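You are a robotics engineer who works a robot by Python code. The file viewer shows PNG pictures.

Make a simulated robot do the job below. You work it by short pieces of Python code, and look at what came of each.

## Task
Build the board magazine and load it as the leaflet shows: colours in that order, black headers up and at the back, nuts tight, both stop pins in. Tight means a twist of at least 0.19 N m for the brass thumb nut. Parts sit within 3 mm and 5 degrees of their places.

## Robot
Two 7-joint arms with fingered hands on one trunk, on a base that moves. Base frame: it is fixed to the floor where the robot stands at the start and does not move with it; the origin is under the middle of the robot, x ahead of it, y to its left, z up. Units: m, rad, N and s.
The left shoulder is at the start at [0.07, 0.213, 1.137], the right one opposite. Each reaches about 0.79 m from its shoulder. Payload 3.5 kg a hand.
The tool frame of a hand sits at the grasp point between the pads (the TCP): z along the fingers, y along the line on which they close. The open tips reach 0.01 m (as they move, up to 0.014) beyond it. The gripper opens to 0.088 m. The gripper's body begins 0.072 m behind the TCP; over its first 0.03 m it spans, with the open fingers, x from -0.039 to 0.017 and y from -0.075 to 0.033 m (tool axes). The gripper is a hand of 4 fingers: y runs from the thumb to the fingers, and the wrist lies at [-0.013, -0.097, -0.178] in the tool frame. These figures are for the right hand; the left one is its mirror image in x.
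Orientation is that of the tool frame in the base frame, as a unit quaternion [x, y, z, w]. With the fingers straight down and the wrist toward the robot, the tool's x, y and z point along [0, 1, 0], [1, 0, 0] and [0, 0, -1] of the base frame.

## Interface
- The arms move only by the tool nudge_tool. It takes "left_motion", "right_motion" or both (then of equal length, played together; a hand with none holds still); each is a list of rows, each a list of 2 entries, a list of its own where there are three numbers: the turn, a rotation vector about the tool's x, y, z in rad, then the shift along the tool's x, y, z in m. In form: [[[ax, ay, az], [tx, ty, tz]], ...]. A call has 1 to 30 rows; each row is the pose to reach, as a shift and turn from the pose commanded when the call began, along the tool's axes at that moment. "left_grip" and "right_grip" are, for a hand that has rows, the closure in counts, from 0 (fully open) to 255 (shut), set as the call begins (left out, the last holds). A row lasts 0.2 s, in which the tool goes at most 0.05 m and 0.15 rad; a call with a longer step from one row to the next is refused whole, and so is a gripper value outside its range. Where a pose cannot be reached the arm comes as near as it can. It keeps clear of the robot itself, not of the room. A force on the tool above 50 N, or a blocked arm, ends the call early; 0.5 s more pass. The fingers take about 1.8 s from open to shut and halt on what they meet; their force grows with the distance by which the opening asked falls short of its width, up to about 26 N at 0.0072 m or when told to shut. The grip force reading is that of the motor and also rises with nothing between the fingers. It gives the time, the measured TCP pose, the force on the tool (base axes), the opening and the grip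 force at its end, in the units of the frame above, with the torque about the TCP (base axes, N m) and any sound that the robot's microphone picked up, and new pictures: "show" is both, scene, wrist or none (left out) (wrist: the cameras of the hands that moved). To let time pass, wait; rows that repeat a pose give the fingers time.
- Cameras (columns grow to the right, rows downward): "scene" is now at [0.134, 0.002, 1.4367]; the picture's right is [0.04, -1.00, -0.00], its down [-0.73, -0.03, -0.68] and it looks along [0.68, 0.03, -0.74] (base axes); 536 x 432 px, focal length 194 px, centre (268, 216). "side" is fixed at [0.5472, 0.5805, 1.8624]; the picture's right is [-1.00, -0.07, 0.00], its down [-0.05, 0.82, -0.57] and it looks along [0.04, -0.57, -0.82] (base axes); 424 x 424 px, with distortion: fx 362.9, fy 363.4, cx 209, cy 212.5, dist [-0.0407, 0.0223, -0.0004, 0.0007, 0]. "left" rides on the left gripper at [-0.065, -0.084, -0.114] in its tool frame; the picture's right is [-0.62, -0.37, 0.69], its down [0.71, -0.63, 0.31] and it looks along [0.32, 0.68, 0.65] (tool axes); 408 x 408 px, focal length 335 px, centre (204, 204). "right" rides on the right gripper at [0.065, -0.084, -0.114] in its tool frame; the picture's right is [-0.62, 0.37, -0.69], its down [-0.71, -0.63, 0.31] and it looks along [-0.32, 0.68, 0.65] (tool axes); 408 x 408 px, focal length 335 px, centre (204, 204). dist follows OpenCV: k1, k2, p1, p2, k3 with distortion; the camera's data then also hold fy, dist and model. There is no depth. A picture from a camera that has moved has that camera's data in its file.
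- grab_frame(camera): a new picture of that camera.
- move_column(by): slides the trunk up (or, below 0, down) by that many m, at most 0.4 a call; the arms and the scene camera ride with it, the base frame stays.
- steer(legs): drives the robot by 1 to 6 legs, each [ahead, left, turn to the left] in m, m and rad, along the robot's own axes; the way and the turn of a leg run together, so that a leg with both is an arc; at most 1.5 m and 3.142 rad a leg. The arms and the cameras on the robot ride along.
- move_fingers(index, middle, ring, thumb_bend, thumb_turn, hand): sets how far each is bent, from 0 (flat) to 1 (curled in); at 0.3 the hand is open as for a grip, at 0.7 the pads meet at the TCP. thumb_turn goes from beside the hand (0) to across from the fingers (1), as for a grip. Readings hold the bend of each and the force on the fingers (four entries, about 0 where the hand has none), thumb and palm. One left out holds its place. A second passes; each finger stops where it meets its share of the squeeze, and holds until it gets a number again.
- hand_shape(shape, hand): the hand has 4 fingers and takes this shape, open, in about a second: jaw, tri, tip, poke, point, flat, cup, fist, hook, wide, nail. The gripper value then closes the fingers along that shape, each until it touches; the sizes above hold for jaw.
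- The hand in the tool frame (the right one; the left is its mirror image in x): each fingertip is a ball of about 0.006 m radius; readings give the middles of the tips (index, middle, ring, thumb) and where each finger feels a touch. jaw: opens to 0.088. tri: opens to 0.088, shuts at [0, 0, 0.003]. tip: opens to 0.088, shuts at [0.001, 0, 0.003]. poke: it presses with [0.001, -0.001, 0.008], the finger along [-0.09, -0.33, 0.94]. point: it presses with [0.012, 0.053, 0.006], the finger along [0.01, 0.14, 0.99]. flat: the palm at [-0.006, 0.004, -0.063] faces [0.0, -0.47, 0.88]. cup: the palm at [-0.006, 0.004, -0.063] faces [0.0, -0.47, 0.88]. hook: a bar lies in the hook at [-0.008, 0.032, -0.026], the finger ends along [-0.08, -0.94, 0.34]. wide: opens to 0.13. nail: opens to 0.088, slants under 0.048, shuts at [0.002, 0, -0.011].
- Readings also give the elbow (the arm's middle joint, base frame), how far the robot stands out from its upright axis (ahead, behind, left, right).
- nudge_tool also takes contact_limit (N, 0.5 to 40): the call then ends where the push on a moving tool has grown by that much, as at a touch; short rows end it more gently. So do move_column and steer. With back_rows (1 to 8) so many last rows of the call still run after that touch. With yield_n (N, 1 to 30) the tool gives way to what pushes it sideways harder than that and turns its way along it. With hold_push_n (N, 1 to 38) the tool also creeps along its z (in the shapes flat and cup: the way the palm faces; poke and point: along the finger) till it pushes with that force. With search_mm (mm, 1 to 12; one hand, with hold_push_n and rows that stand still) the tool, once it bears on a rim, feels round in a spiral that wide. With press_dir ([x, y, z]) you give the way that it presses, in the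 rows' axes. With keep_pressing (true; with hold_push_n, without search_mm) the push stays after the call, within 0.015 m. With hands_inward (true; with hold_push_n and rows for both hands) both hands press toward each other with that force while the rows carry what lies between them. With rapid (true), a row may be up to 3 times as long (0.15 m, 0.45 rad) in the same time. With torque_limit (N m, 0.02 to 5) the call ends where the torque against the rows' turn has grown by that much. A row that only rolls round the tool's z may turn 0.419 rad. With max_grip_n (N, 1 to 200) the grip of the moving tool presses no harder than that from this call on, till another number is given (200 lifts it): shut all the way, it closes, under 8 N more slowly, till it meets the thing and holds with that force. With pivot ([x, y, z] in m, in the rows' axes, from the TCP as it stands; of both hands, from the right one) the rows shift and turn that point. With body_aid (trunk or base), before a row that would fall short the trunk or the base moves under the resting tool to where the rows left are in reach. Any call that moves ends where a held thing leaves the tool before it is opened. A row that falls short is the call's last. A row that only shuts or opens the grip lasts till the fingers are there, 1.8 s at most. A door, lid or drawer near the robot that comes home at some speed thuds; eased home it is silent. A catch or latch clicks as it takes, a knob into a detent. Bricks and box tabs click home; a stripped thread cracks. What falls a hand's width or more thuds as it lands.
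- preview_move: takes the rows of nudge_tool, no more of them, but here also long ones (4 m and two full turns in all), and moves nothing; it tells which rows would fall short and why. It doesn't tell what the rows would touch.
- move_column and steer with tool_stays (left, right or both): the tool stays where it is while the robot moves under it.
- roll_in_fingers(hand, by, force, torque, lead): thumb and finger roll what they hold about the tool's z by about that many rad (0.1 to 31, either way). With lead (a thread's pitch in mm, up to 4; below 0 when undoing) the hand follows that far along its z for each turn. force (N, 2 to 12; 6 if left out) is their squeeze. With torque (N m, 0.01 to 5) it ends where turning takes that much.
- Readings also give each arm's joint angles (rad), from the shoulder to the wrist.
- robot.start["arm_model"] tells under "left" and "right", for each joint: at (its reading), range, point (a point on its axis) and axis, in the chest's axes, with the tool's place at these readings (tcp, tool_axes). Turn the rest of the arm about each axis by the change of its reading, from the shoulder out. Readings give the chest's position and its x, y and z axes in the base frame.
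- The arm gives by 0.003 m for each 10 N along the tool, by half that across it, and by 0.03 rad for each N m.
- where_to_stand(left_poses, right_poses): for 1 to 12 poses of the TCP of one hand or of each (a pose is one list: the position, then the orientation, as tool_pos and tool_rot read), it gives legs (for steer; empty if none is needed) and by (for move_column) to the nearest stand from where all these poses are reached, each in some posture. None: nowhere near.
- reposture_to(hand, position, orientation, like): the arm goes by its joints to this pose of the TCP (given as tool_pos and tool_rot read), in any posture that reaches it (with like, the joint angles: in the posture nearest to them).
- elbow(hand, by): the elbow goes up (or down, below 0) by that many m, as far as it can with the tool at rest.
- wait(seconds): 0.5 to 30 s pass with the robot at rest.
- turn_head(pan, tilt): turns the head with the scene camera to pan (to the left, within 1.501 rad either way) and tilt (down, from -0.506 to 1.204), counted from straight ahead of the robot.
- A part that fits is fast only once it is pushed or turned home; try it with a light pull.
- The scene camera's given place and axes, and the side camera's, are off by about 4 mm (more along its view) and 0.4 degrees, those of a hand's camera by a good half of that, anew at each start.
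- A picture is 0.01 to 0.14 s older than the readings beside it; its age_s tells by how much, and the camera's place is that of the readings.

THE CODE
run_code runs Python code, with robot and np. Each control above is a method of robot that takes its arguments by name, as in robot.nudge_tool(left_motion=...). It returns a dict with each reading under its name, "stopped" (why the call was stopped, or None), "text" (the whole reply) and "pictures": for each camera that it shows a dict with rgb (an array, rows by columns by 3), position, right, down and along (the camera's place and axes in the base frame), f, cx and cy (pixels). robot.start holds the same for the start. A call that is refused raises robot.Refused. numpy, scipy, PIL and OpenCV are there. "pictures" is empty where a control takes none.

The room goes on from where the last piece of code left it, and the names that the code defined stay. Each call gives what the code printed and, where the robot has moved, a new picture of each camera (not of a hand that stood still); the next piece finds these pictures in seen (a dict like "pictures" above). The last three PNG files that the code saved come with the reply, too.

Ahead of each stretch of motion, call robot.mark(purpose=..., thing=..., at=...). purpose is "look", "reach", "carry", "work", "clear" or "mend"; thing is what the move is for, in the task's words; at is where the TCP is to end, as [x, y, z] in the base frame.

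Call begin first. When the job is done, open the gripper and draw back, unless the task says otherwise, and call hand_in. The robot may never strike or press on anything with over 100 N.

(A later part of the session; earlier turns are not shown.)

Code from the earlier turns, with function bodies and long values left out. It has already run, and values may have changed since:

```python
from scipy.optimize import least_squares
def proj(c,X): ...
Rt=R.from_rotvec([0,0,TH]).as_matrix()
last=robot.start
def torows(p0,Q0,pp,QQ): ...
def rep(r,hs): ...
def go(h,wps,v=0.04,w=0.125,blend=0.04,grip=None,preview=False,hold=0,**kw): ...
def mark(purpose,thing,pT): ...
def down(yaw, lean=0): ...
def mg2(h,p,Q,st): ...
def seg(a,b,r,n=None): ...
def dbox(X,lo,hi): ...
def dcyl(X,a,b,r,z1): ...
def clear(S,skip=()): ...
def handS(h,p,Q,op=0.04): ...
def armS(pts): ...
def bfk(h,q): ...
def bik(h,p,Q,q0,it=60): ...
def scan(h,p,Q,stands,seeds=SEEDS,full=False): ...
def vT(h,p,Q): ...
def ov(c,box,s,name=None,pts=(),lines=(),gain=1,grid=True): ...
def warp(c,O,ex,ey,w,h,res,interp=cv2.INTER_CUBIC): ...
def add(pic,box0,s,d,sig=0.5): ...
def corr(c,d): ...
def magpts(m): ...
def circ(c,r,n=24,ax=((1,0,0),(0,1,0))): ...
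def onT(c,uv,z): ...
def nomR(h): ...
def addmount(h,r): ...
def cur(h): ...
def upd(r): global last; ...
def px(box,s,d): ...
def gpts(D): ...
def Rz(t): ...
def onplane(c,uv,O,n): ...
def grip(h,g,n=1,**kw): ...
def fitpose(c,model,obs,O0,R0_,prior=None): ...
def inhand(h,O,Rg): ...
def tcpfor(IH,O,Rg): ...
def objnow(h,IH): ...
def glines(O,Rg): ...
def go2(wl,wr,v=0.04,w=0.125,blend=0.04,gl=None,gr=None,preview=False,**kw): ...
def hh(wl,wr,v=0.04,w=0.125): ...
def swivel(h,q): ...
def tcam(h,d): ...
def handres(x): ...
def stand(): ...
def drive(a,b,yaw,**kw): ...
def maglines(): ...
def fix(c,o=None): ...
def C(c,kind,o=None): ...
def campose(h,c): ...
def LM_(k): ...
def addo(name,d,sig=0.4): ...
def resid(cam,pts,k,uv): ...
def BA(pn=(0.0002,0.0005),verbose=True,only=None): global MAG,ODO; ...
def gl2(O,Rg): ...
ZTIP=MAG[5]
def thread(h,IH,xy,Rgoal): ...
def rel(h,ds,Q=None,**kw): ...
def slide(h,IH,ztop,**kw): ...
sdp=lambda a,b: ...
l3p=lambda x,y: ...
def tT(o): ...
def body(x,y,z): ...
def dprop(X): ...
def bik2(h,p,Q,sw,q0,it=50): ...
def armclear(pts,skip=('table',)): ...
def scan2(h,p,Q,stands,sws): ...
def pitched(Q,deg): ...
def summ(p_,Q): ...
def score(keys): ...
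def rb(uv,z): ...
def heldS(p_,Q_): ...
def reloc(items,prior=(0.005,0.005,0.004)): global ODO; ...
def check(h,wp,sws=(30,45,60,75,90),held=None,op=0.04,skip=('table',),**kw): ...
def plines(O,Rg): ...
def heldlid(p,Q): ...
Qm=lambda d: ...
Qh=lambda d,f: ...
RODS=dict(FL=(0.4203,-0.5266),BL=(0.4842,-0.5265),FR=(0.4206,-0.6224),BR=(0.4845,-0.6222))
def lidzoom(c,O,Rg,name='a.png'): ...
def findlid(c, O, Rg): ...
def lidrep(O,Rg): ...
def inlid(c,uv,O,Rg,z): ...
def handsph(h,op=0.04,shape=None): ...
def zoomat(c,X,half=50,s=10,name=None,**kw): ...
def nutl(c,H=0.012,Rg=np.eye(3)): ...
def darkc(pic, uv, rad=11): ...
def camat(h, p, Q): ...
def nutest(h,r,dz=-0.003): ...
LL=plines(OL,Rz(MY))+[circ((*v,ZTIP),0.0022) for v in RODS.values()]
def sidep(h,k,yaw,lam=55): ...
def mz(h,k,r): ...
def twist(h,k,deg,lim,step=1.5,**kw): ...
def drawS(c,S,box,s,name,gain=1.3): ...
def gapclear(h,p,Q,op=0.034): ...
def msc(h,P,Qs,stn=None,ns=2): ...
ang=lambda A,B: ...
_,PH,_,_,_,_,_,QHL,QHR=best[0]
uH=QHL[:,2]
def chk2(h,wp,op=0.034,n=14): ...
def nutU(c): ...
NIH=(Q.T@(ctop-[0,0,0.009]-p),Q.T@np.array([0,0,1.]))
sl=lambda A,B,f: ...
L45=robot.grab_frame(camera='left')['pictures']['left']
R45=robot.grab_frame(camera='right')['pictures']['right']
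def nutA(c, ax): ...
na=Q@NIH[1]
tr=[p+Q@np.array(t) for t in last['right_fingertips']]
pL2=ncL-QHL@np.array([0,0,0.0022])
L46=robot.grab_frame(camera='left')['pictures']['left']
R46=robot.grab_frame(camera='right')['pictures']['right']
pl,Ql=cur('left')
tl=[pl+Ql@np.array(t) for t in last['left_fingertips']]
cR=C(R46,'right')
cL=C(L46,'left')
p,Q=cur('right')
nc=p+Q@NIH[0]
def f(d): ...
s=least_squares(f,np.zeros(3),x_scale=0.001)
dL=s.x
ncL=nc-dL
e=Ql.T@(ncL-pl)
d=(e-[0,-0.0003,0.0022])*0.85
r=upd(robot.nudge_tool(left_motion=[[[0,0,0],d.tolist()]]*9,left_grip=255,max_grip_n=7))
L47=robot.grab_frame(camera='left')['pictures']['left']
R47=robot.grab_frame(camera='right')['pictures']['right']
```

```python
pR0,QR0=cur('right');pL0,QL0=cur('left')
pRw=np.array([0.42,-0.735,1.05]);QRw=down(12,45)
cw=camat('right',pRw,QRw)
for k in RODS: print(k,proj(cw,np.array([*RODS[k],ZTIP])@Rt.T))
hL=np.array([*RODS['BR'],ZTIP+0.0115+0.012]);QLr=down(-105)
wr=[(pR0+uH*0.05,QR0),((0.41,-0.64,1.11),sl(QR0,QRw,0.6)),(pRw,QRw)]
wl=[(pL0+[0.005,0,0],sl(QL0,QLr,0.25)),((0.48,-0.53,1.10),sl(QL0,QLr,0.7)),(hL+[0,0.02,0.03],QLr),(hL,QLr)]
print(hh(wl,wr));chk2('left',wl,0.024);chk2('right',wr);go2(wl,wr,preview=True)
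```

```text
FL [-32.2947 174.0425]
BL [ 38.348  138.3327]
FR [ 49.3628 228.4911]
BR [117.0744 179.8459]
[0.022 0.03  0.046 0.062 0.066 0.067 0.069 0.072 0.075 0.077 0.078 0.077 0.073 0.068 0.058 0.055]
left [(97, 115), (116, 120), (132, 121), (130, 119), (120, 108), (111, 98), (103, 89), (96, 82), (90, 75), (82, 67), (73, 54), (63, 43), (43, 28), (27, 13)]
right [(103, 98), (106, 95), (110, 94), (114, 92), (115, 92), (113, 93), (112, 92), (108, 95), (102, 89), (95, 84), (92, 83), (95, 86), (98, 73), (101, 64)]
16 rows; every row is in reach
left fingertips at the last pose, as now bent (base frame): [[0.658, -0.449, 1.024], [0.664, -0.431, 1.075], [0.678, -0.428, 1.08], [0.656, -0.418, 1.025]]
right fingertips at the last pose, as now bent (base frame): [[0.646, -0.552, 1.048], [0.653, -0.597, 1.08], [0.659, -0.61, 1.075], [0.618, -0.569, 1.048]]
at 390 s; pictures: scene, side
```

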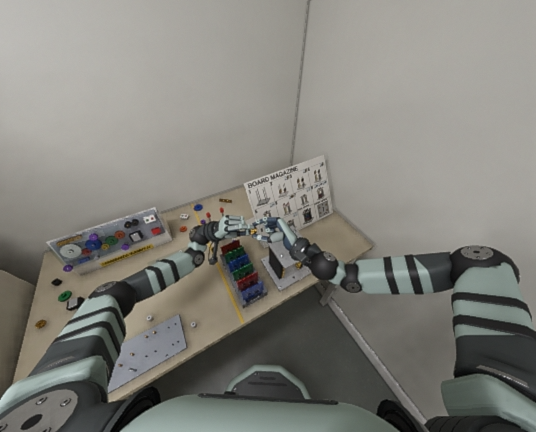

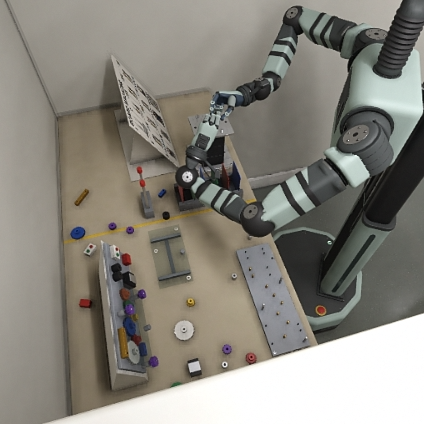

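```python
mark('clear','brass thumb nut',pR0+uH*0.03)
r=rel('right',[(0,0,0),(0,0,0),uH*0.004,uH*0.014,uH*0.03],right_grip=150)
rep(r,['left'])
assert r['left_finger forces'][0]>4
pRw=np.array([0.425,-0.745,1.05]);QRw=down(32,45)
cw=camat('right',pRw,QRw)
for k in RODS: print(k,proj(cw,np.array([*RODS[k],ZTIP])@Rt.T))
wr=[((0.41,-0.62,1.11),sl(QR0,QRw,0.5)),(pRw,QRw)]
print(hh(wl,wr))
mark('carry','brass thumb nut',hL)
r=go2(wl,wr,v=0.03,w=0.11)
def nutshot(h,k,r):
    o='left' if h=='right' else 'right'
    A=robot.grab_frame(camera=h)['pictures'][h];B=robot.grab_frame(camera=o)['pictures'][o]
    n=nutest(h,r);print('nut top est',n,'rod',RODS[k],r[h+'_fingertips'])
    t=np.array([*RODS[k],ZTIP+0.008]);Ls=nutl(n,0.0105)+[n+circ((0,0,-0.0145),0.008)]+LL
    zoomat(C(A,h),t,70,7,name='a.png',lines=Ls,gain=1.3);zoomat(C(B,o),t,45,11,name='b.png',lines=Ls,gain=1.3);return A,B,n
L48,R48,n=nutshot('left','BR',r)
```

```text
right t392.4 T [ 0.4433 -0.482   1.1332] F [-0.5 -0.3  0.3] M [-0.01  0.03  0.03] w 0.036 gf 0.1 ff [0.0, 0.0, 0.0, 0.1, 0.1, 0.0] q [ 1.54  0.78  0.91  2.1  -0.76  0.27 -0.73] stopped: None
    left_touch: [[-0.0013, 0.011, 0.0035], -, -, [-0.0001, -0.0135, 0.0018]] | right joints allow a turn about the tool's z of: [4.363, -3.491]
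left t392.4 T [ 0.4642 -0.4484  1.1319] F [-0.8  0.2 -0.2] M [-0.03  0.02 -0.01] w 0.02 gf 6.9 ff [6.4, 0.0, 0.0, 0.0, 6.9, 0.0] q [ 0.86  0.6   1.81  1.27 -0.96 -1.29 -1.54] stopped: None
    left_touch: [[-0.0013, 0.011, 0.0035], -, -, [-0.0001, -0.0135, 0.0018]] | right joints allow a turn about the tool's z of: [4.363, -3.491]
FL [ 45.3194 136.0507]
BL [111.0151 117.5318]
FR [ 87.6257 196.0855]
BR [161.4012 167.6795]
[0.039 0.052 0.066 0.08  0.085 0.086 0.087 0.089 0.09  0.089 0.088 0.086 0.08  0.072 0.06  0.056]
left t396.9 T [ 0.4846 -0.6005  1.0542] F [ 0.6 -1.  -0.3] M [ 0.   -0.02  0.02] w 0.0198 gf 7.3 ff [6.3, 0.0, 0.1, 0.0, 6.4, 0.0] q [ 1.89  0.13  1.02  1.22  0.44 -0.48 -1.42] stopped: None
right t396.9 T [ 0.4244 -0.7165  1.0634] F [ 0.1  0.1 -0.3] M [ 0.01  0.01 -0.03] w 0.036 gf 0.0 ff [0.1, 0.0, 0.0, 0.0, 0.1, 0.0] q [ 1.47  0.4   1.02  0.32 -0.25 -1.69 -0.69] stopped: None
    left_touch: [[-0.0009, 0.011, 0.0026], -, -, [-0.0003, -0.013, 0.0019]] | right hand out of reach, approached as far as the arm can: row 16 (row 16: the arm is stretched; short by 0.014 m and 0.052 rad) | left joints allow a turn about the tool's z of: [0.698, -1.745] | right joints allow a turn about the tool's z of: [2.269, 0.0]
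     left err mm [ 0.7 21.8 29.6] deg [-1.29  0.33 -0.79] elbow [ 0.4535 -0.2451  1.3375]
     right err mm [-1.6 29.3 13.2] deg [ 4.66 -2.2  -6.93] elbow [ 0.1679 -0.6913  1.2149]
nut top est [ 0.4849 -0.5992  1.0594] rod (0.4845, -0.6222) [[-0.0008, 0.0143, 0.0032], [0.0063, -0.002, -0.0482], [0.021, -0.0043, -0.0545], [0.0, -0.0182, 0.0018]]
box (181, 189, 321, 329) scale 7
box (122, 160, 212, 250) scale 11
at 397 s; pictures: scene, right, left, side, a.png, b.png
```

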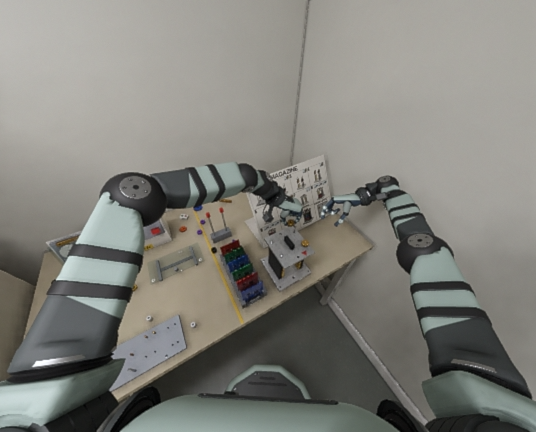

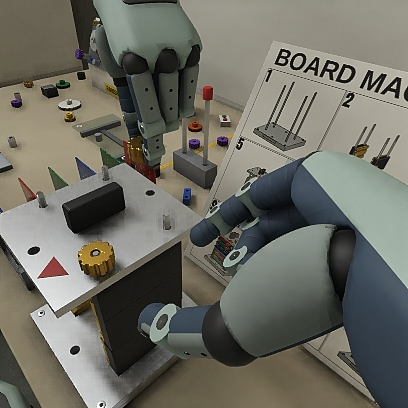

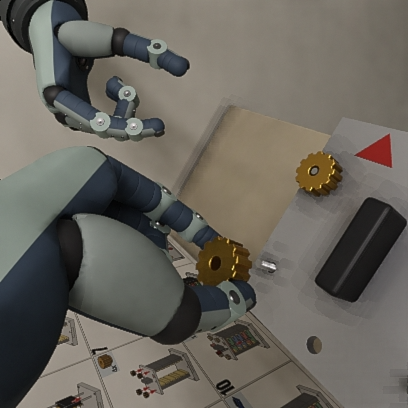

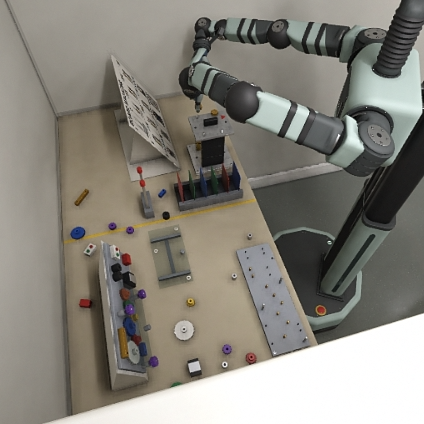

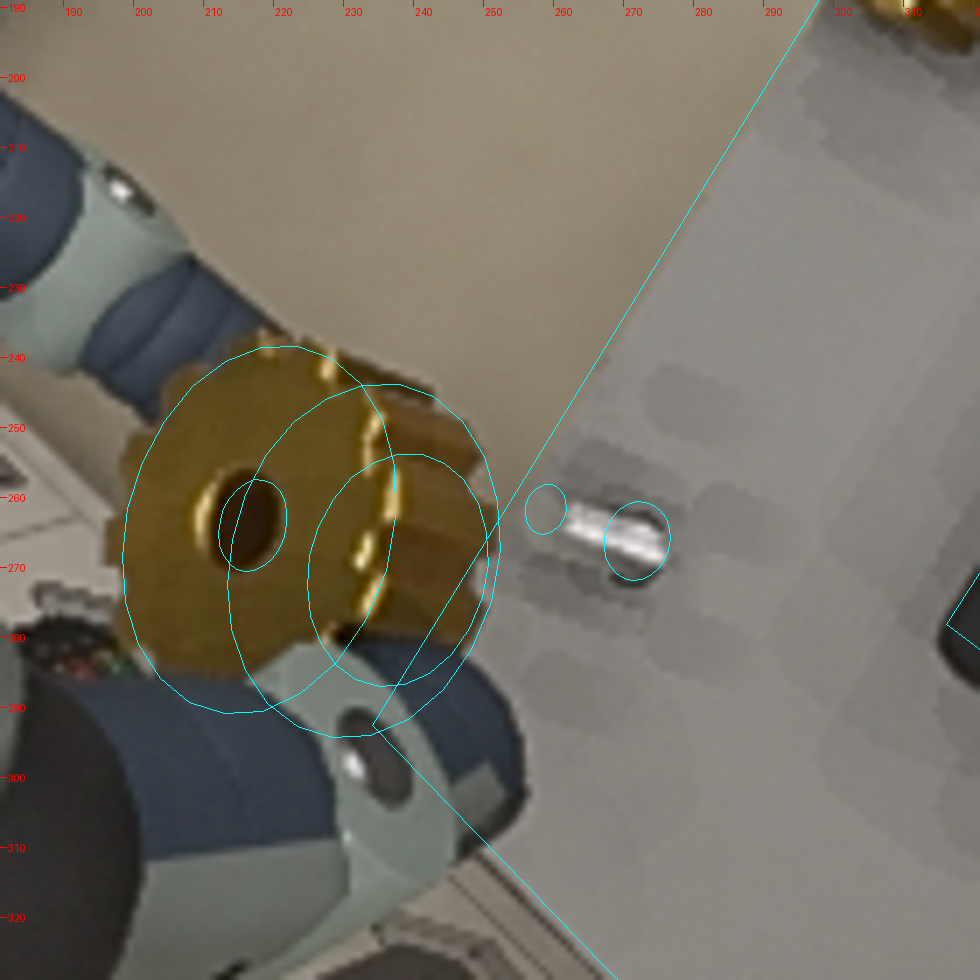

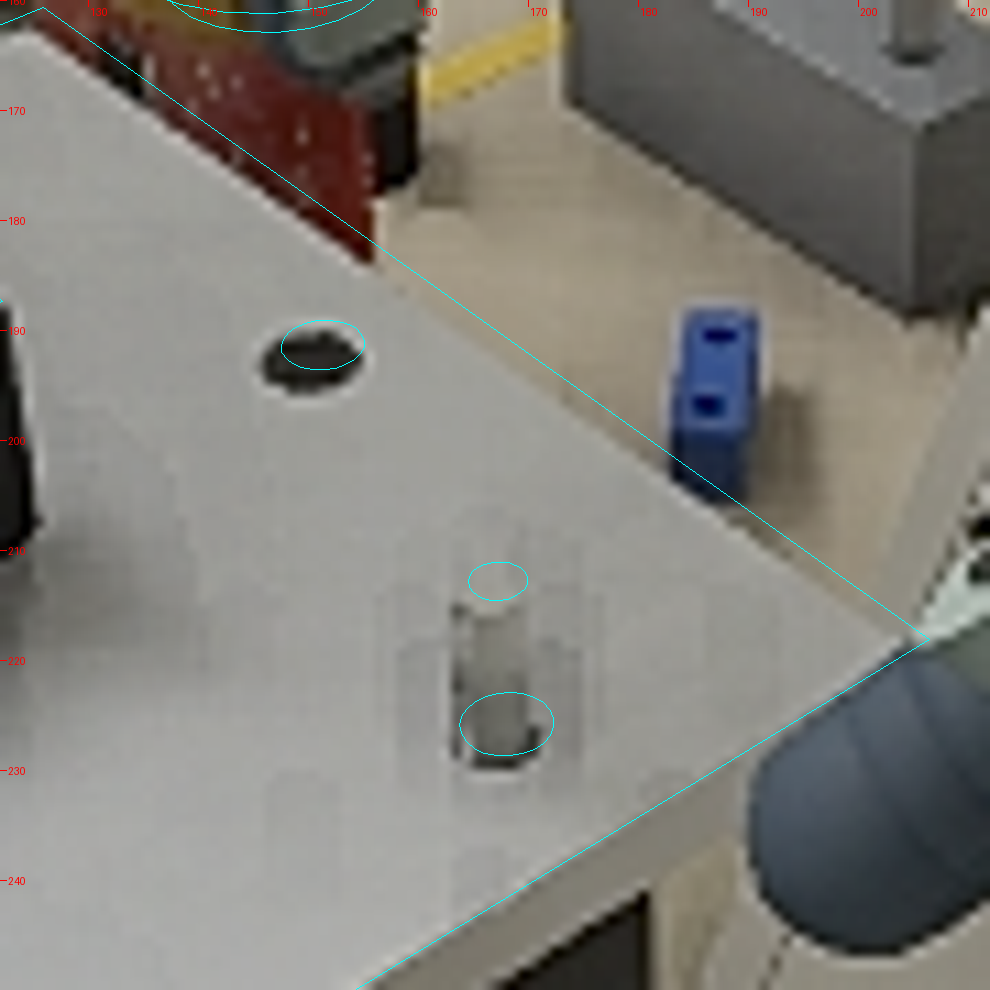

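```python
def nutin(h,pic,uv0=None,zt=-0.003):
    uv0=uv0 or ((215.5,263.3) if h=='left' else (188.3,270.5));uv=darkc(pic,uv0)
    p,Q=campose(h,pic);X=inlid(C(pic,h),uv,p,Q,zt) if abs(Q[2,2])>0.5 else None;print('hole px',np.round(uv,1),'in tool',np.round(X*1000,1));return X
NL=nutin('left',L48)
pR0,QR0=cur('right')
hL=np.array([*RODS['BR'],ZTIP+0.0145+0.008])-QLr@NL
wl=[(hL+[0,0.004,0.015],QLr),(hL,QLr)];wr=[(pR0+[-0.03,-0.003,0],QR0)]
print(hh(wl,wr));go2(wl,wr,preview=True)
mark('carry','brass thumb nut',hL)
r=go2(wl,wr,v=0.012,blend=0.01)
def nutshot(h,k,r,N=None):
    o='left' if h=='right' else 'right'
    A=robot.grab_frame(camera=h)['pictures'][h];B=robot.grab_frame(camera=o)['pictures'][o]
    p,Q=cur(h);n=p+Q@nutin(h,A);print('nut top',n,'touch est',nutest(h,r),'rod',RODS[k],r[h+'_fingertips'])
    t=np.array([*RODS[k],ZTIP+0.008]);Ls=nutl(n,0.0105)+[n+circ((0,0,-0.0145),0.008)]+LL
    ov(C(A,h),(150,150,408,408) if h=='left' else (0,150,258,408),4.2,name='a.png',lines=Ls,gain=1.3);zoomat(C(B,o),t,45,11,name='b.png',lines=Ls,gain=1.3);return A,B,n
L48,R48,n=nutshot('left','BR',r)
```

```text
hole px [215.9 263.6] in tool [-0.1 -0.4 -3. ]
[0.048 0.046 0.052]
3 rows; every row is in reach
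left fingertips at the last pose, as now bent (base frame): [[0.66, -0.447, 1.019], [0.666, -0.43, 1.071], [0.679, -0.427, 1.077], [0.658, -0.415, 1.02]]
right fingertips at the last pose, as now bent (base frame): [[0.618, -0.533, 1.064], [0.622, -0.579, 1.086], [0.631, -0.592, 1.08], [0.583, -0.567, 1.061]]
left t399.1 T [ 0.4843 -0.6214  1.0226] F [-0.2  0.2  0.3] M [ 0.02 -0.01  0.  ] w 0.0191 gf 7.2 ff [6.0, 0.0, 0.1, 0.1, 6.0, 0.0] q [ 1.81  0.02  0.98  1.07  0.42 -0.49 -1.42] stopped: None
right t399.1 T [ 0.3922 -0.7157  1.0633] F [ 0.1  0.2 -0.1] M [ 0.02 -0.01  0.  ] w 0.036 gf 0.0 ff [0.0, 0.0, 0.0, 0.1, 0.0, 0.0] q [ 1.58  0.6   0.88  0.7  -0.46 -1.52 -0.54] stopped: None
    left_touch: [[-0.0004, 0.0109, 0.0043], -, -, [-0.0001, -0.0125, 0.0023]] | left joints allow a turn about the tool's z of: [0.524, -1.571] | right joints allow a turn about the tool's z of: [2.443, 0.0]
     left err mm [ 0.5  1.1 -1.1] deg [-0.03 -0.03 -0.03] elbow [ 0.4438 -0.273   1.3167]
     right err mm [-1.   2.5  1.2] deg [ 0.12 -0.02 -0.09] elbow [ 0.1225 -0.7252  1.2424]
hole px [215.8 263.3] in tool [-0.2 -0.2 -3. ]
nut top [ 0.4849 -0.6212  1.0247] touch est [ 0.485  -0.6206  1.0247] rod (0.4845, -0.6222) [[-0.0006, 0.0147, 0.0037], [0.0063, -0.002, -0.0482], [0.021, -0.0043, -0.0545], [-0.0009, -0.0167, 0.0026]]
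box (150, 146, 240, 236) scale 11
at 399 s; pictures: scene, right, left, side, a.png, b.png
```

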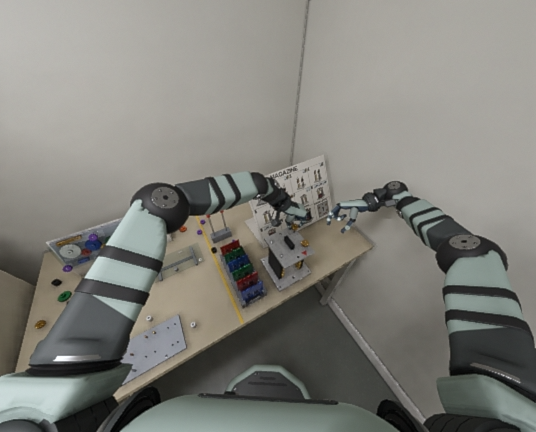

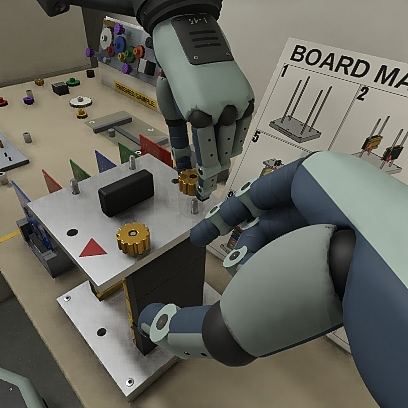

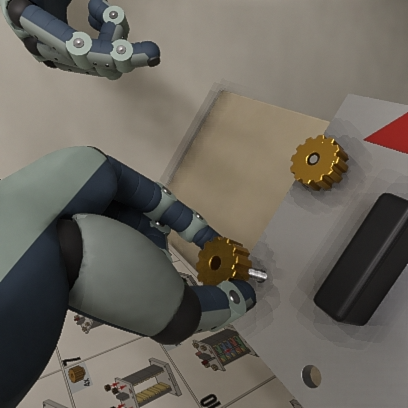

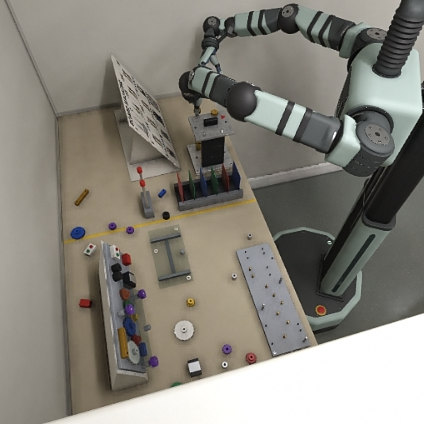

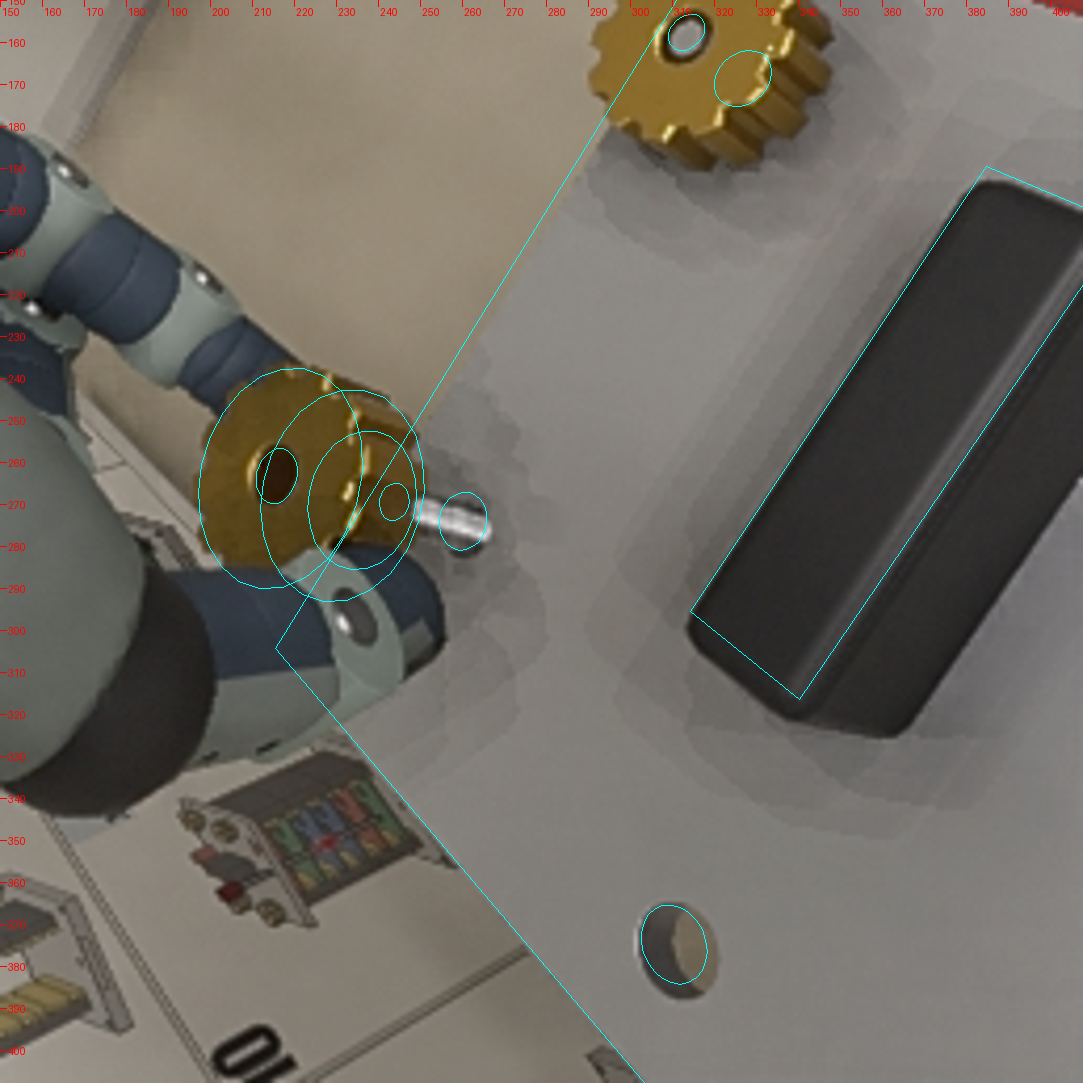

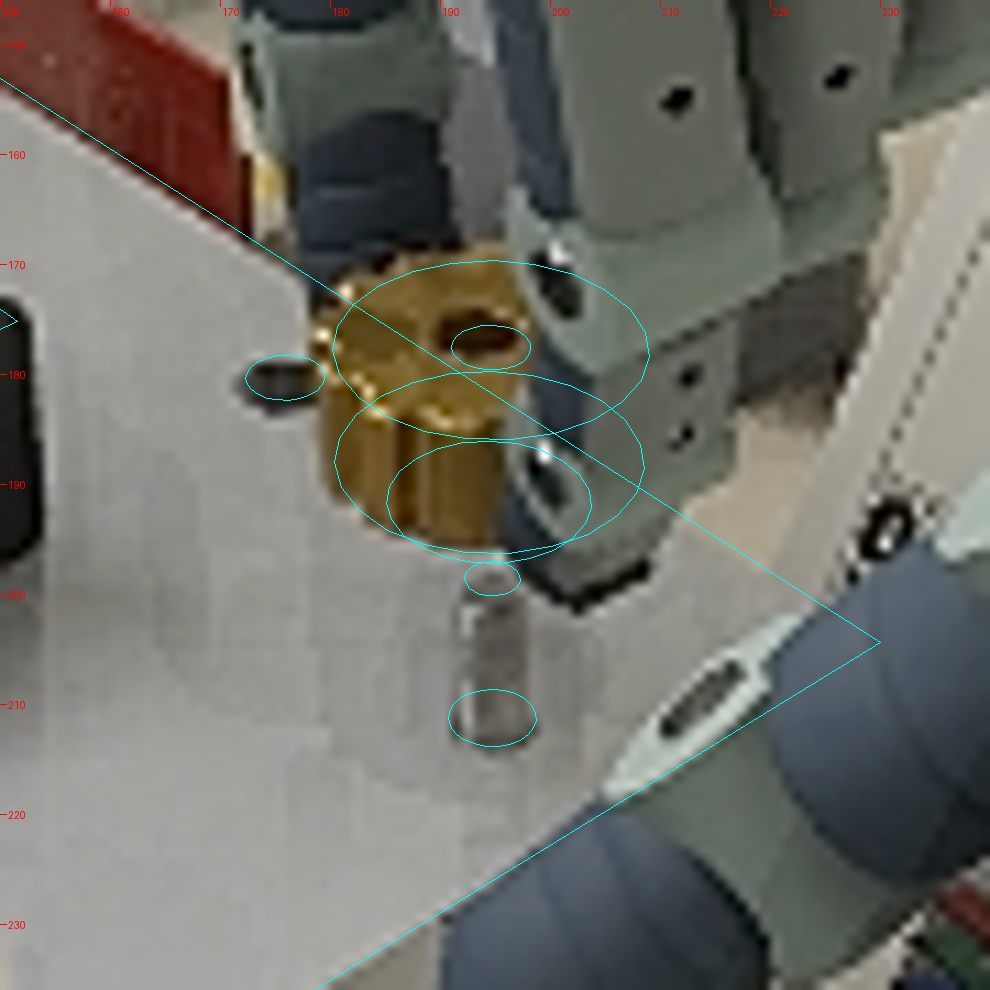

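```python
def setnut(h,k,d,ztop):
    p0,Q0=cur(h);d=np.r_[d,0];tot=ztop-1.0085
    mark('carry','brass thumb nut',p0+d+[0,0,-tot])
    zs=[0.001,0.003]+list(np.arange(0.005,tot-0.003,0.002))+list(np.arange(tot-0.002,tot+0.0045,0.001))
    r=rel(h,[d*(0.6 if i==0 else 1)+[0,0,-z] for i,z in enumerate(zs)],contact_limit=2.5)
    print('moved',cur(h)[0]-p0);return r
r=setnut('left','BR',(0.0003,-0.0009),n[2])
L49,R49,n=nutshot('left','BR',r)
```

```text
left t402.7 T [ 0.4843 -0.6238  1.002 ] F [ 1.5 -0.4  0.6] M [-0.03  0.01  0.  ] w 0.0184 gf 7.2 ff [6.7, 0.0, 0.0, 0.1, 6.4, 0.0] q [ 1.77  0.01  0.97  1.05  0.4  -0.48 -1.43] stopped: stopped in row 14 (left hand): the force on the tool changed by as much as was asked; the commanded pose now lies on the row's line, as far along as the tool got
    left_touch: [[-0.0001, 0.0109, 0.004], -, -, [-0.0006, -0.0128, 0.0019]] | left joints allow a turn about the tool's z of: [0.524, -1.571] | stopped in row 14 (left hand): the force on the tool changed by as much as was asked; the commanded pose now lies on the row's line, as far along as the tool got
moved [ 0.0002 -0.0017 -0.0164]
hole px [214.1 263.6] in tool [ 0.7  0.4 -3. ]
nut top [ 0.4859 -0.6237  1.0083] touch est [ 0.4852 -0.6221  1.0083] rod (0.4845, -0.6222) [[-0.0006, 0.0147, 0.0037], [0.0063, -0.002, -0.0482], [0.021, -0.0043, -0.0545], [-0.0006, -0.017, 0.0018]]
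box (150, 147, 240, 237) scale 11
at 403 s; pictures: scene, left, side, a.png, b.png
```

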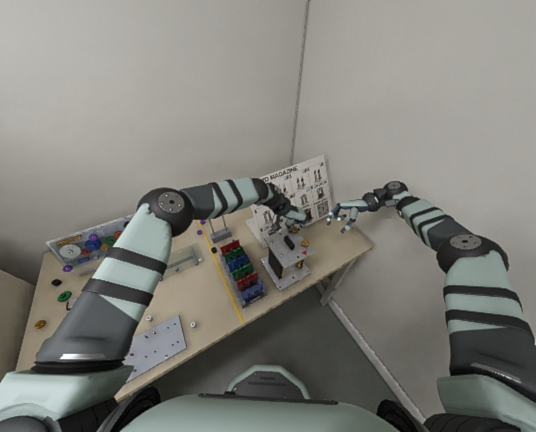

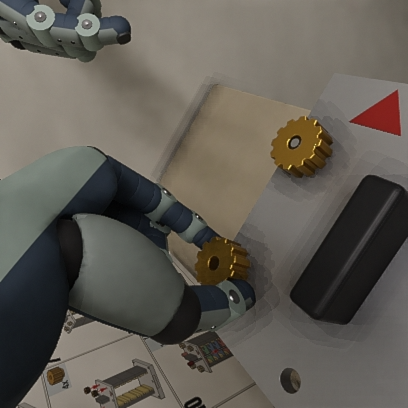

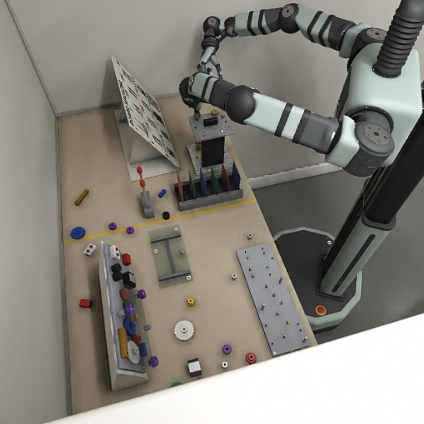

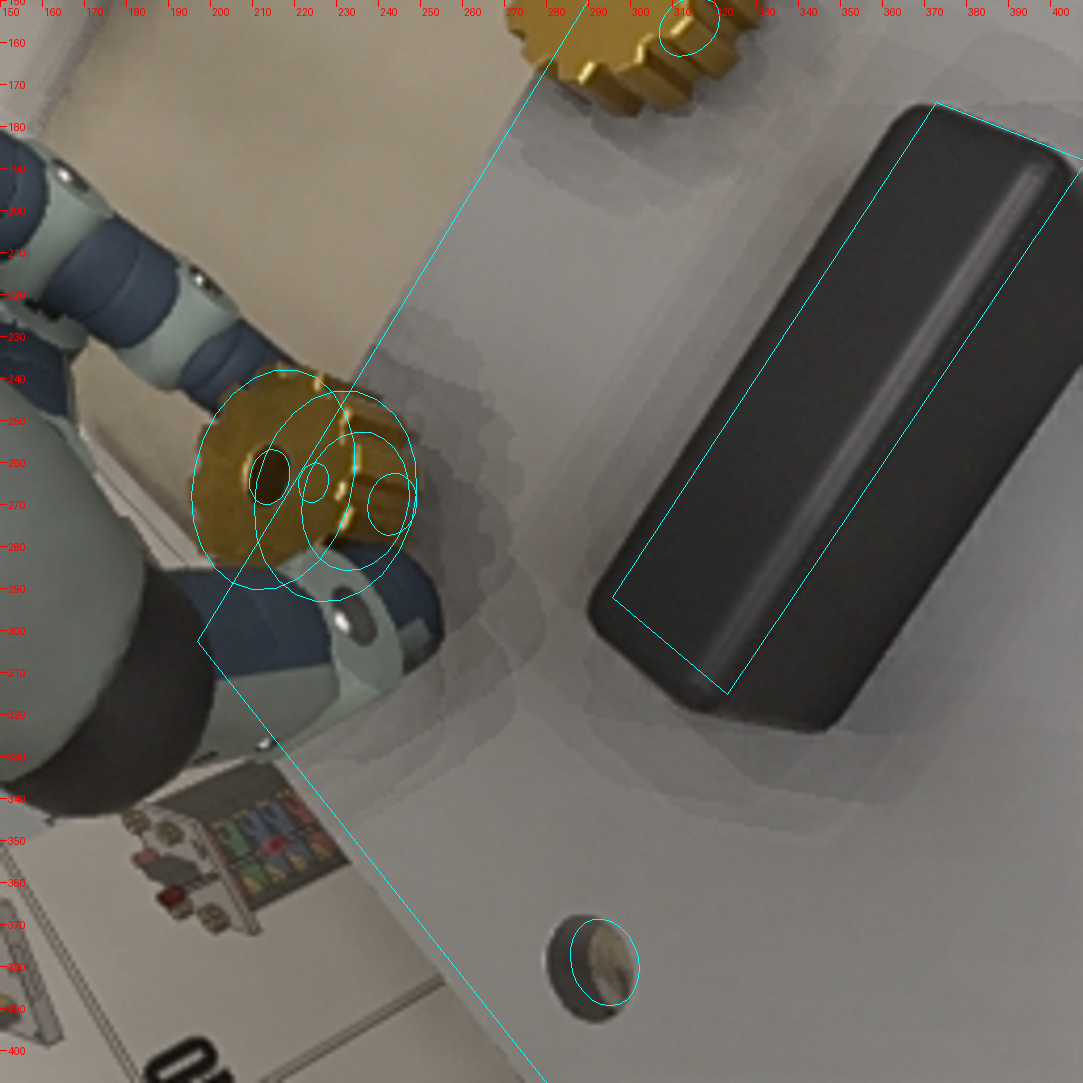

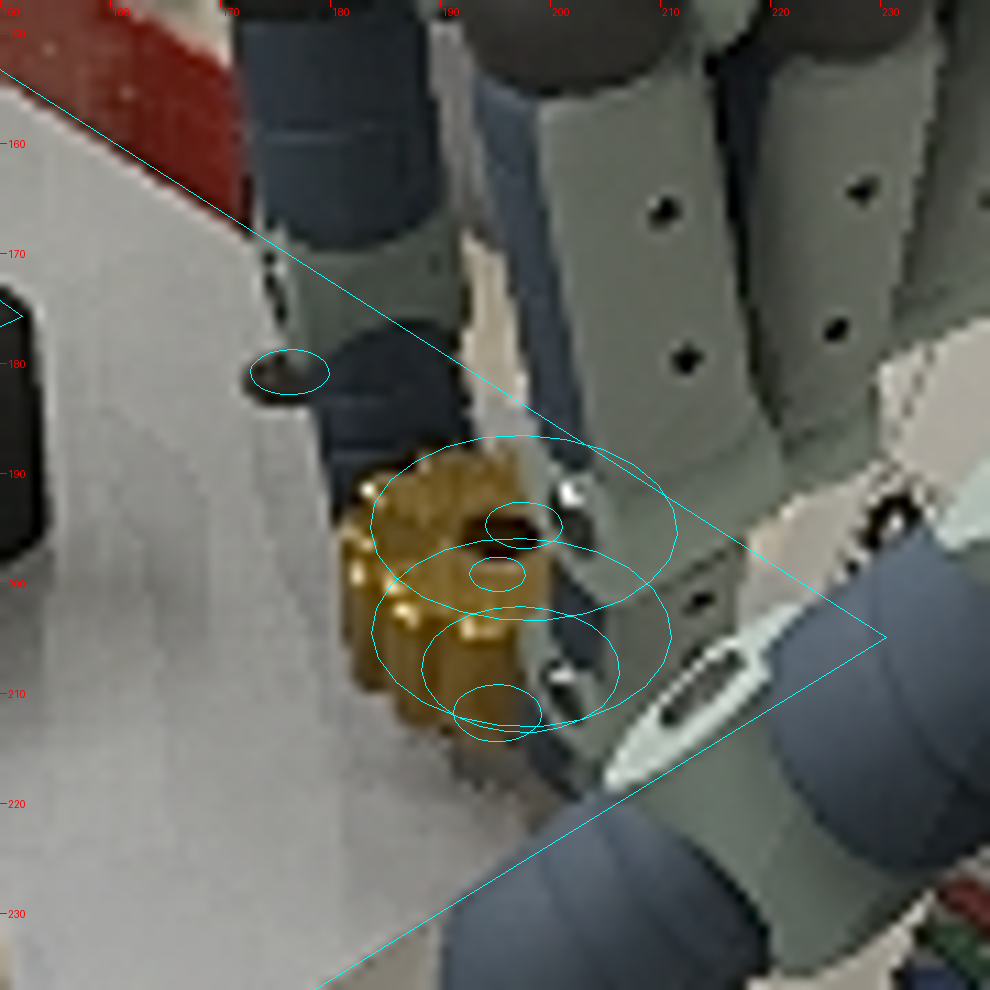

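```python
p0,Q0=cur('left')
mark('work','brass thumb nut',(*RODS['BR'],1.001))
r=upd(robot.roll_in_fingers(hand='left',by=24,lead=1.0));rep(r,['left'])
print(cur('left')[0]-p0)
def seatshot(h,k):
    o='left' if h=='right' else 'right'
    A=robot.grab_frame(camera=h)['pictures'][h];B=robot.grab_frame(camera=o)['pictures'][o]
    t=np.array([*RODS[k],1.003]);Ls=nutl(t,0.0105)
    zoomat(C(A,h),t,60,8,name='a.png',lines=Ls,gain=1.3);zoomat(C(B,o),t,40,12,name='b.png',lines=Ls,gain=1.3);return A,B
L50,R50=seatshot('left','BR')
```

```text
left t462.0 T [ 0.4851 -0.6224  1.0001] F [0.4 0.1 0.4] M [ 0.04 -0.    0.03] w 0.0204 gf 0.1 ff [0.1, 0.1, 0.1, 0.1, 0.0, 0.0] q [ 1.76  0.01  0.96  1.05  0.39 -0.48 -1.43] stopped: None
    fingers rolled: 19.007 | strokes: 30
[-0.0007  0.0005 -0.0047]
box (157, 204, 277, 324) scale 8
box (155, 159, 235, 239) scale 12
at 462 s; pictures: scene, left, side, a.png, b.png
```

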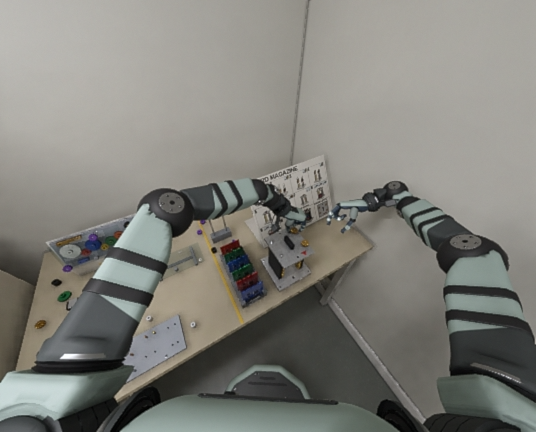

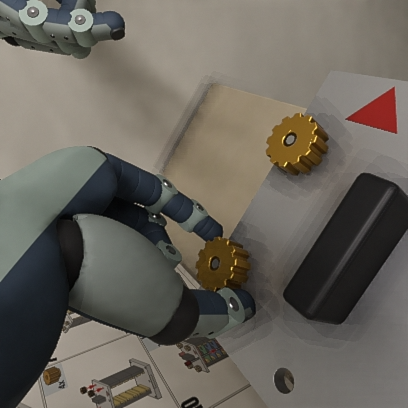

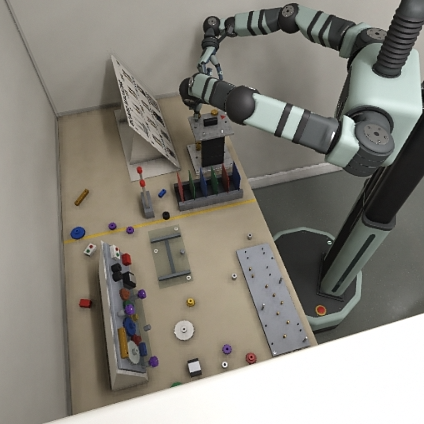

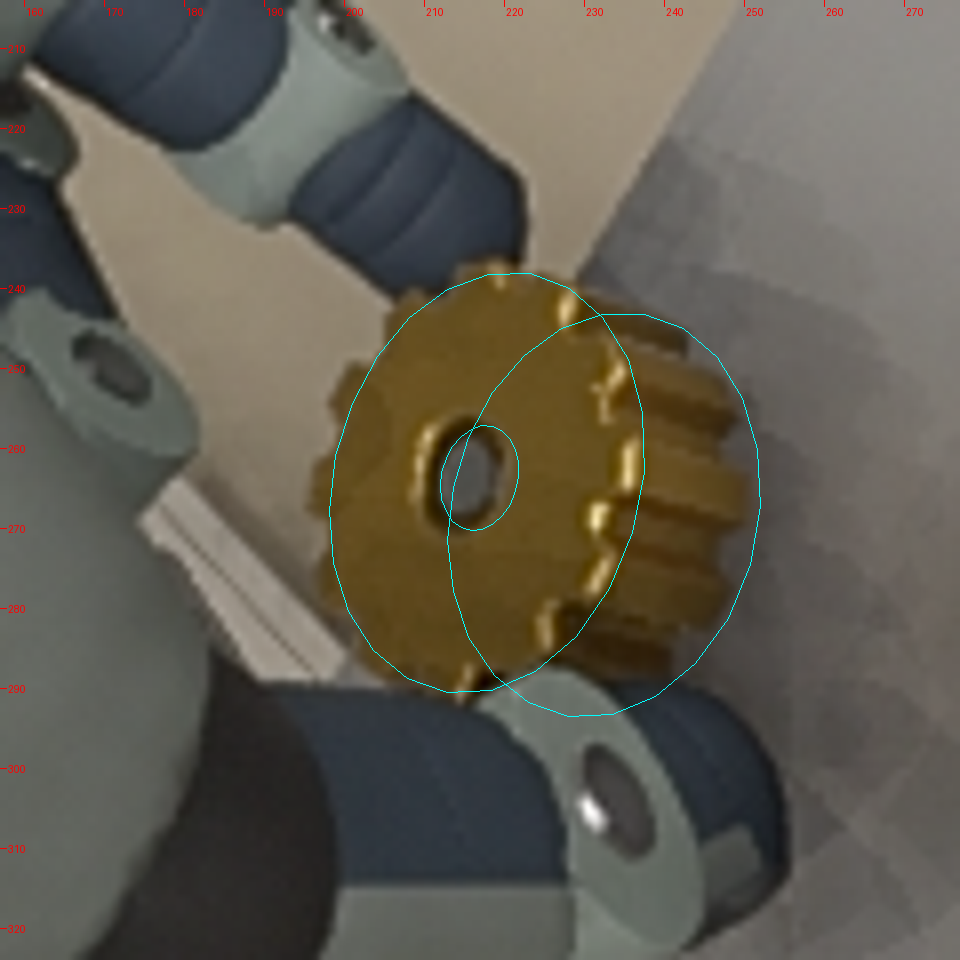

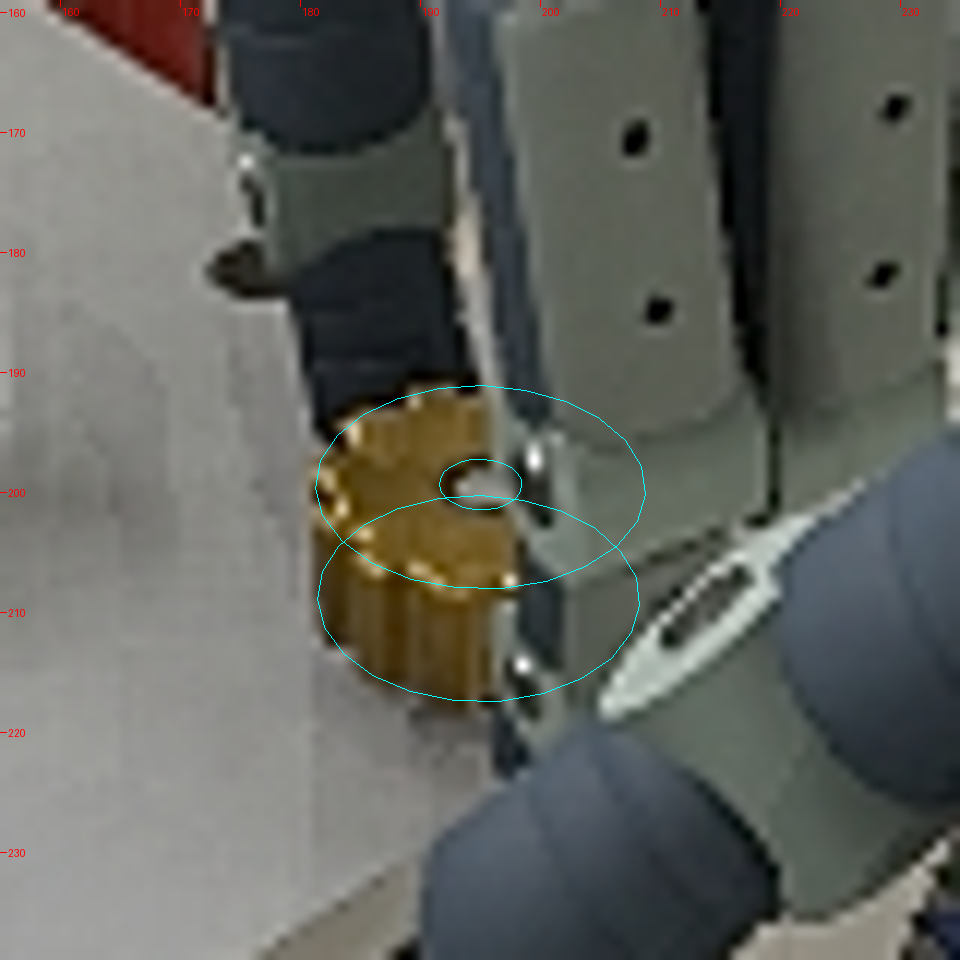

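```python
p0,Q0=cur('left')
r=upd(robot.roll_in_fingers(hand='left',by=6,lead=0.5));rep(r,['left'])
print(cur('left')[0]-p0)
L51,R51=seatshot('left','BR')
```

```text
left t501.9 T [ 0.4797 -0.6233  1.0027] F [-0.9  0.7 -0.1] M [-0.03  0.   -0.02] w 0.0299 gf 0.0 ff [0.1, 0.1, 0.0, 0.0, 0.1, 0.0] q [ 1.87 -0.05  0.72  1.11  0.12 -0.48 -1.16] stopped: None
    left_mean force: [-1.83, -0.36, -0.11] | right_mean force: [0.01, 0.03, -0.01] | fingers rolled: 6.004 | strokes: 11
[-0.0043 -0.0016  0.0041]
box (160, 215, 280, 335) scale 8
box (155, 159, 235, 239) scale 12
at 502 s; pictures: scene, left, side, a.png, b.png
```

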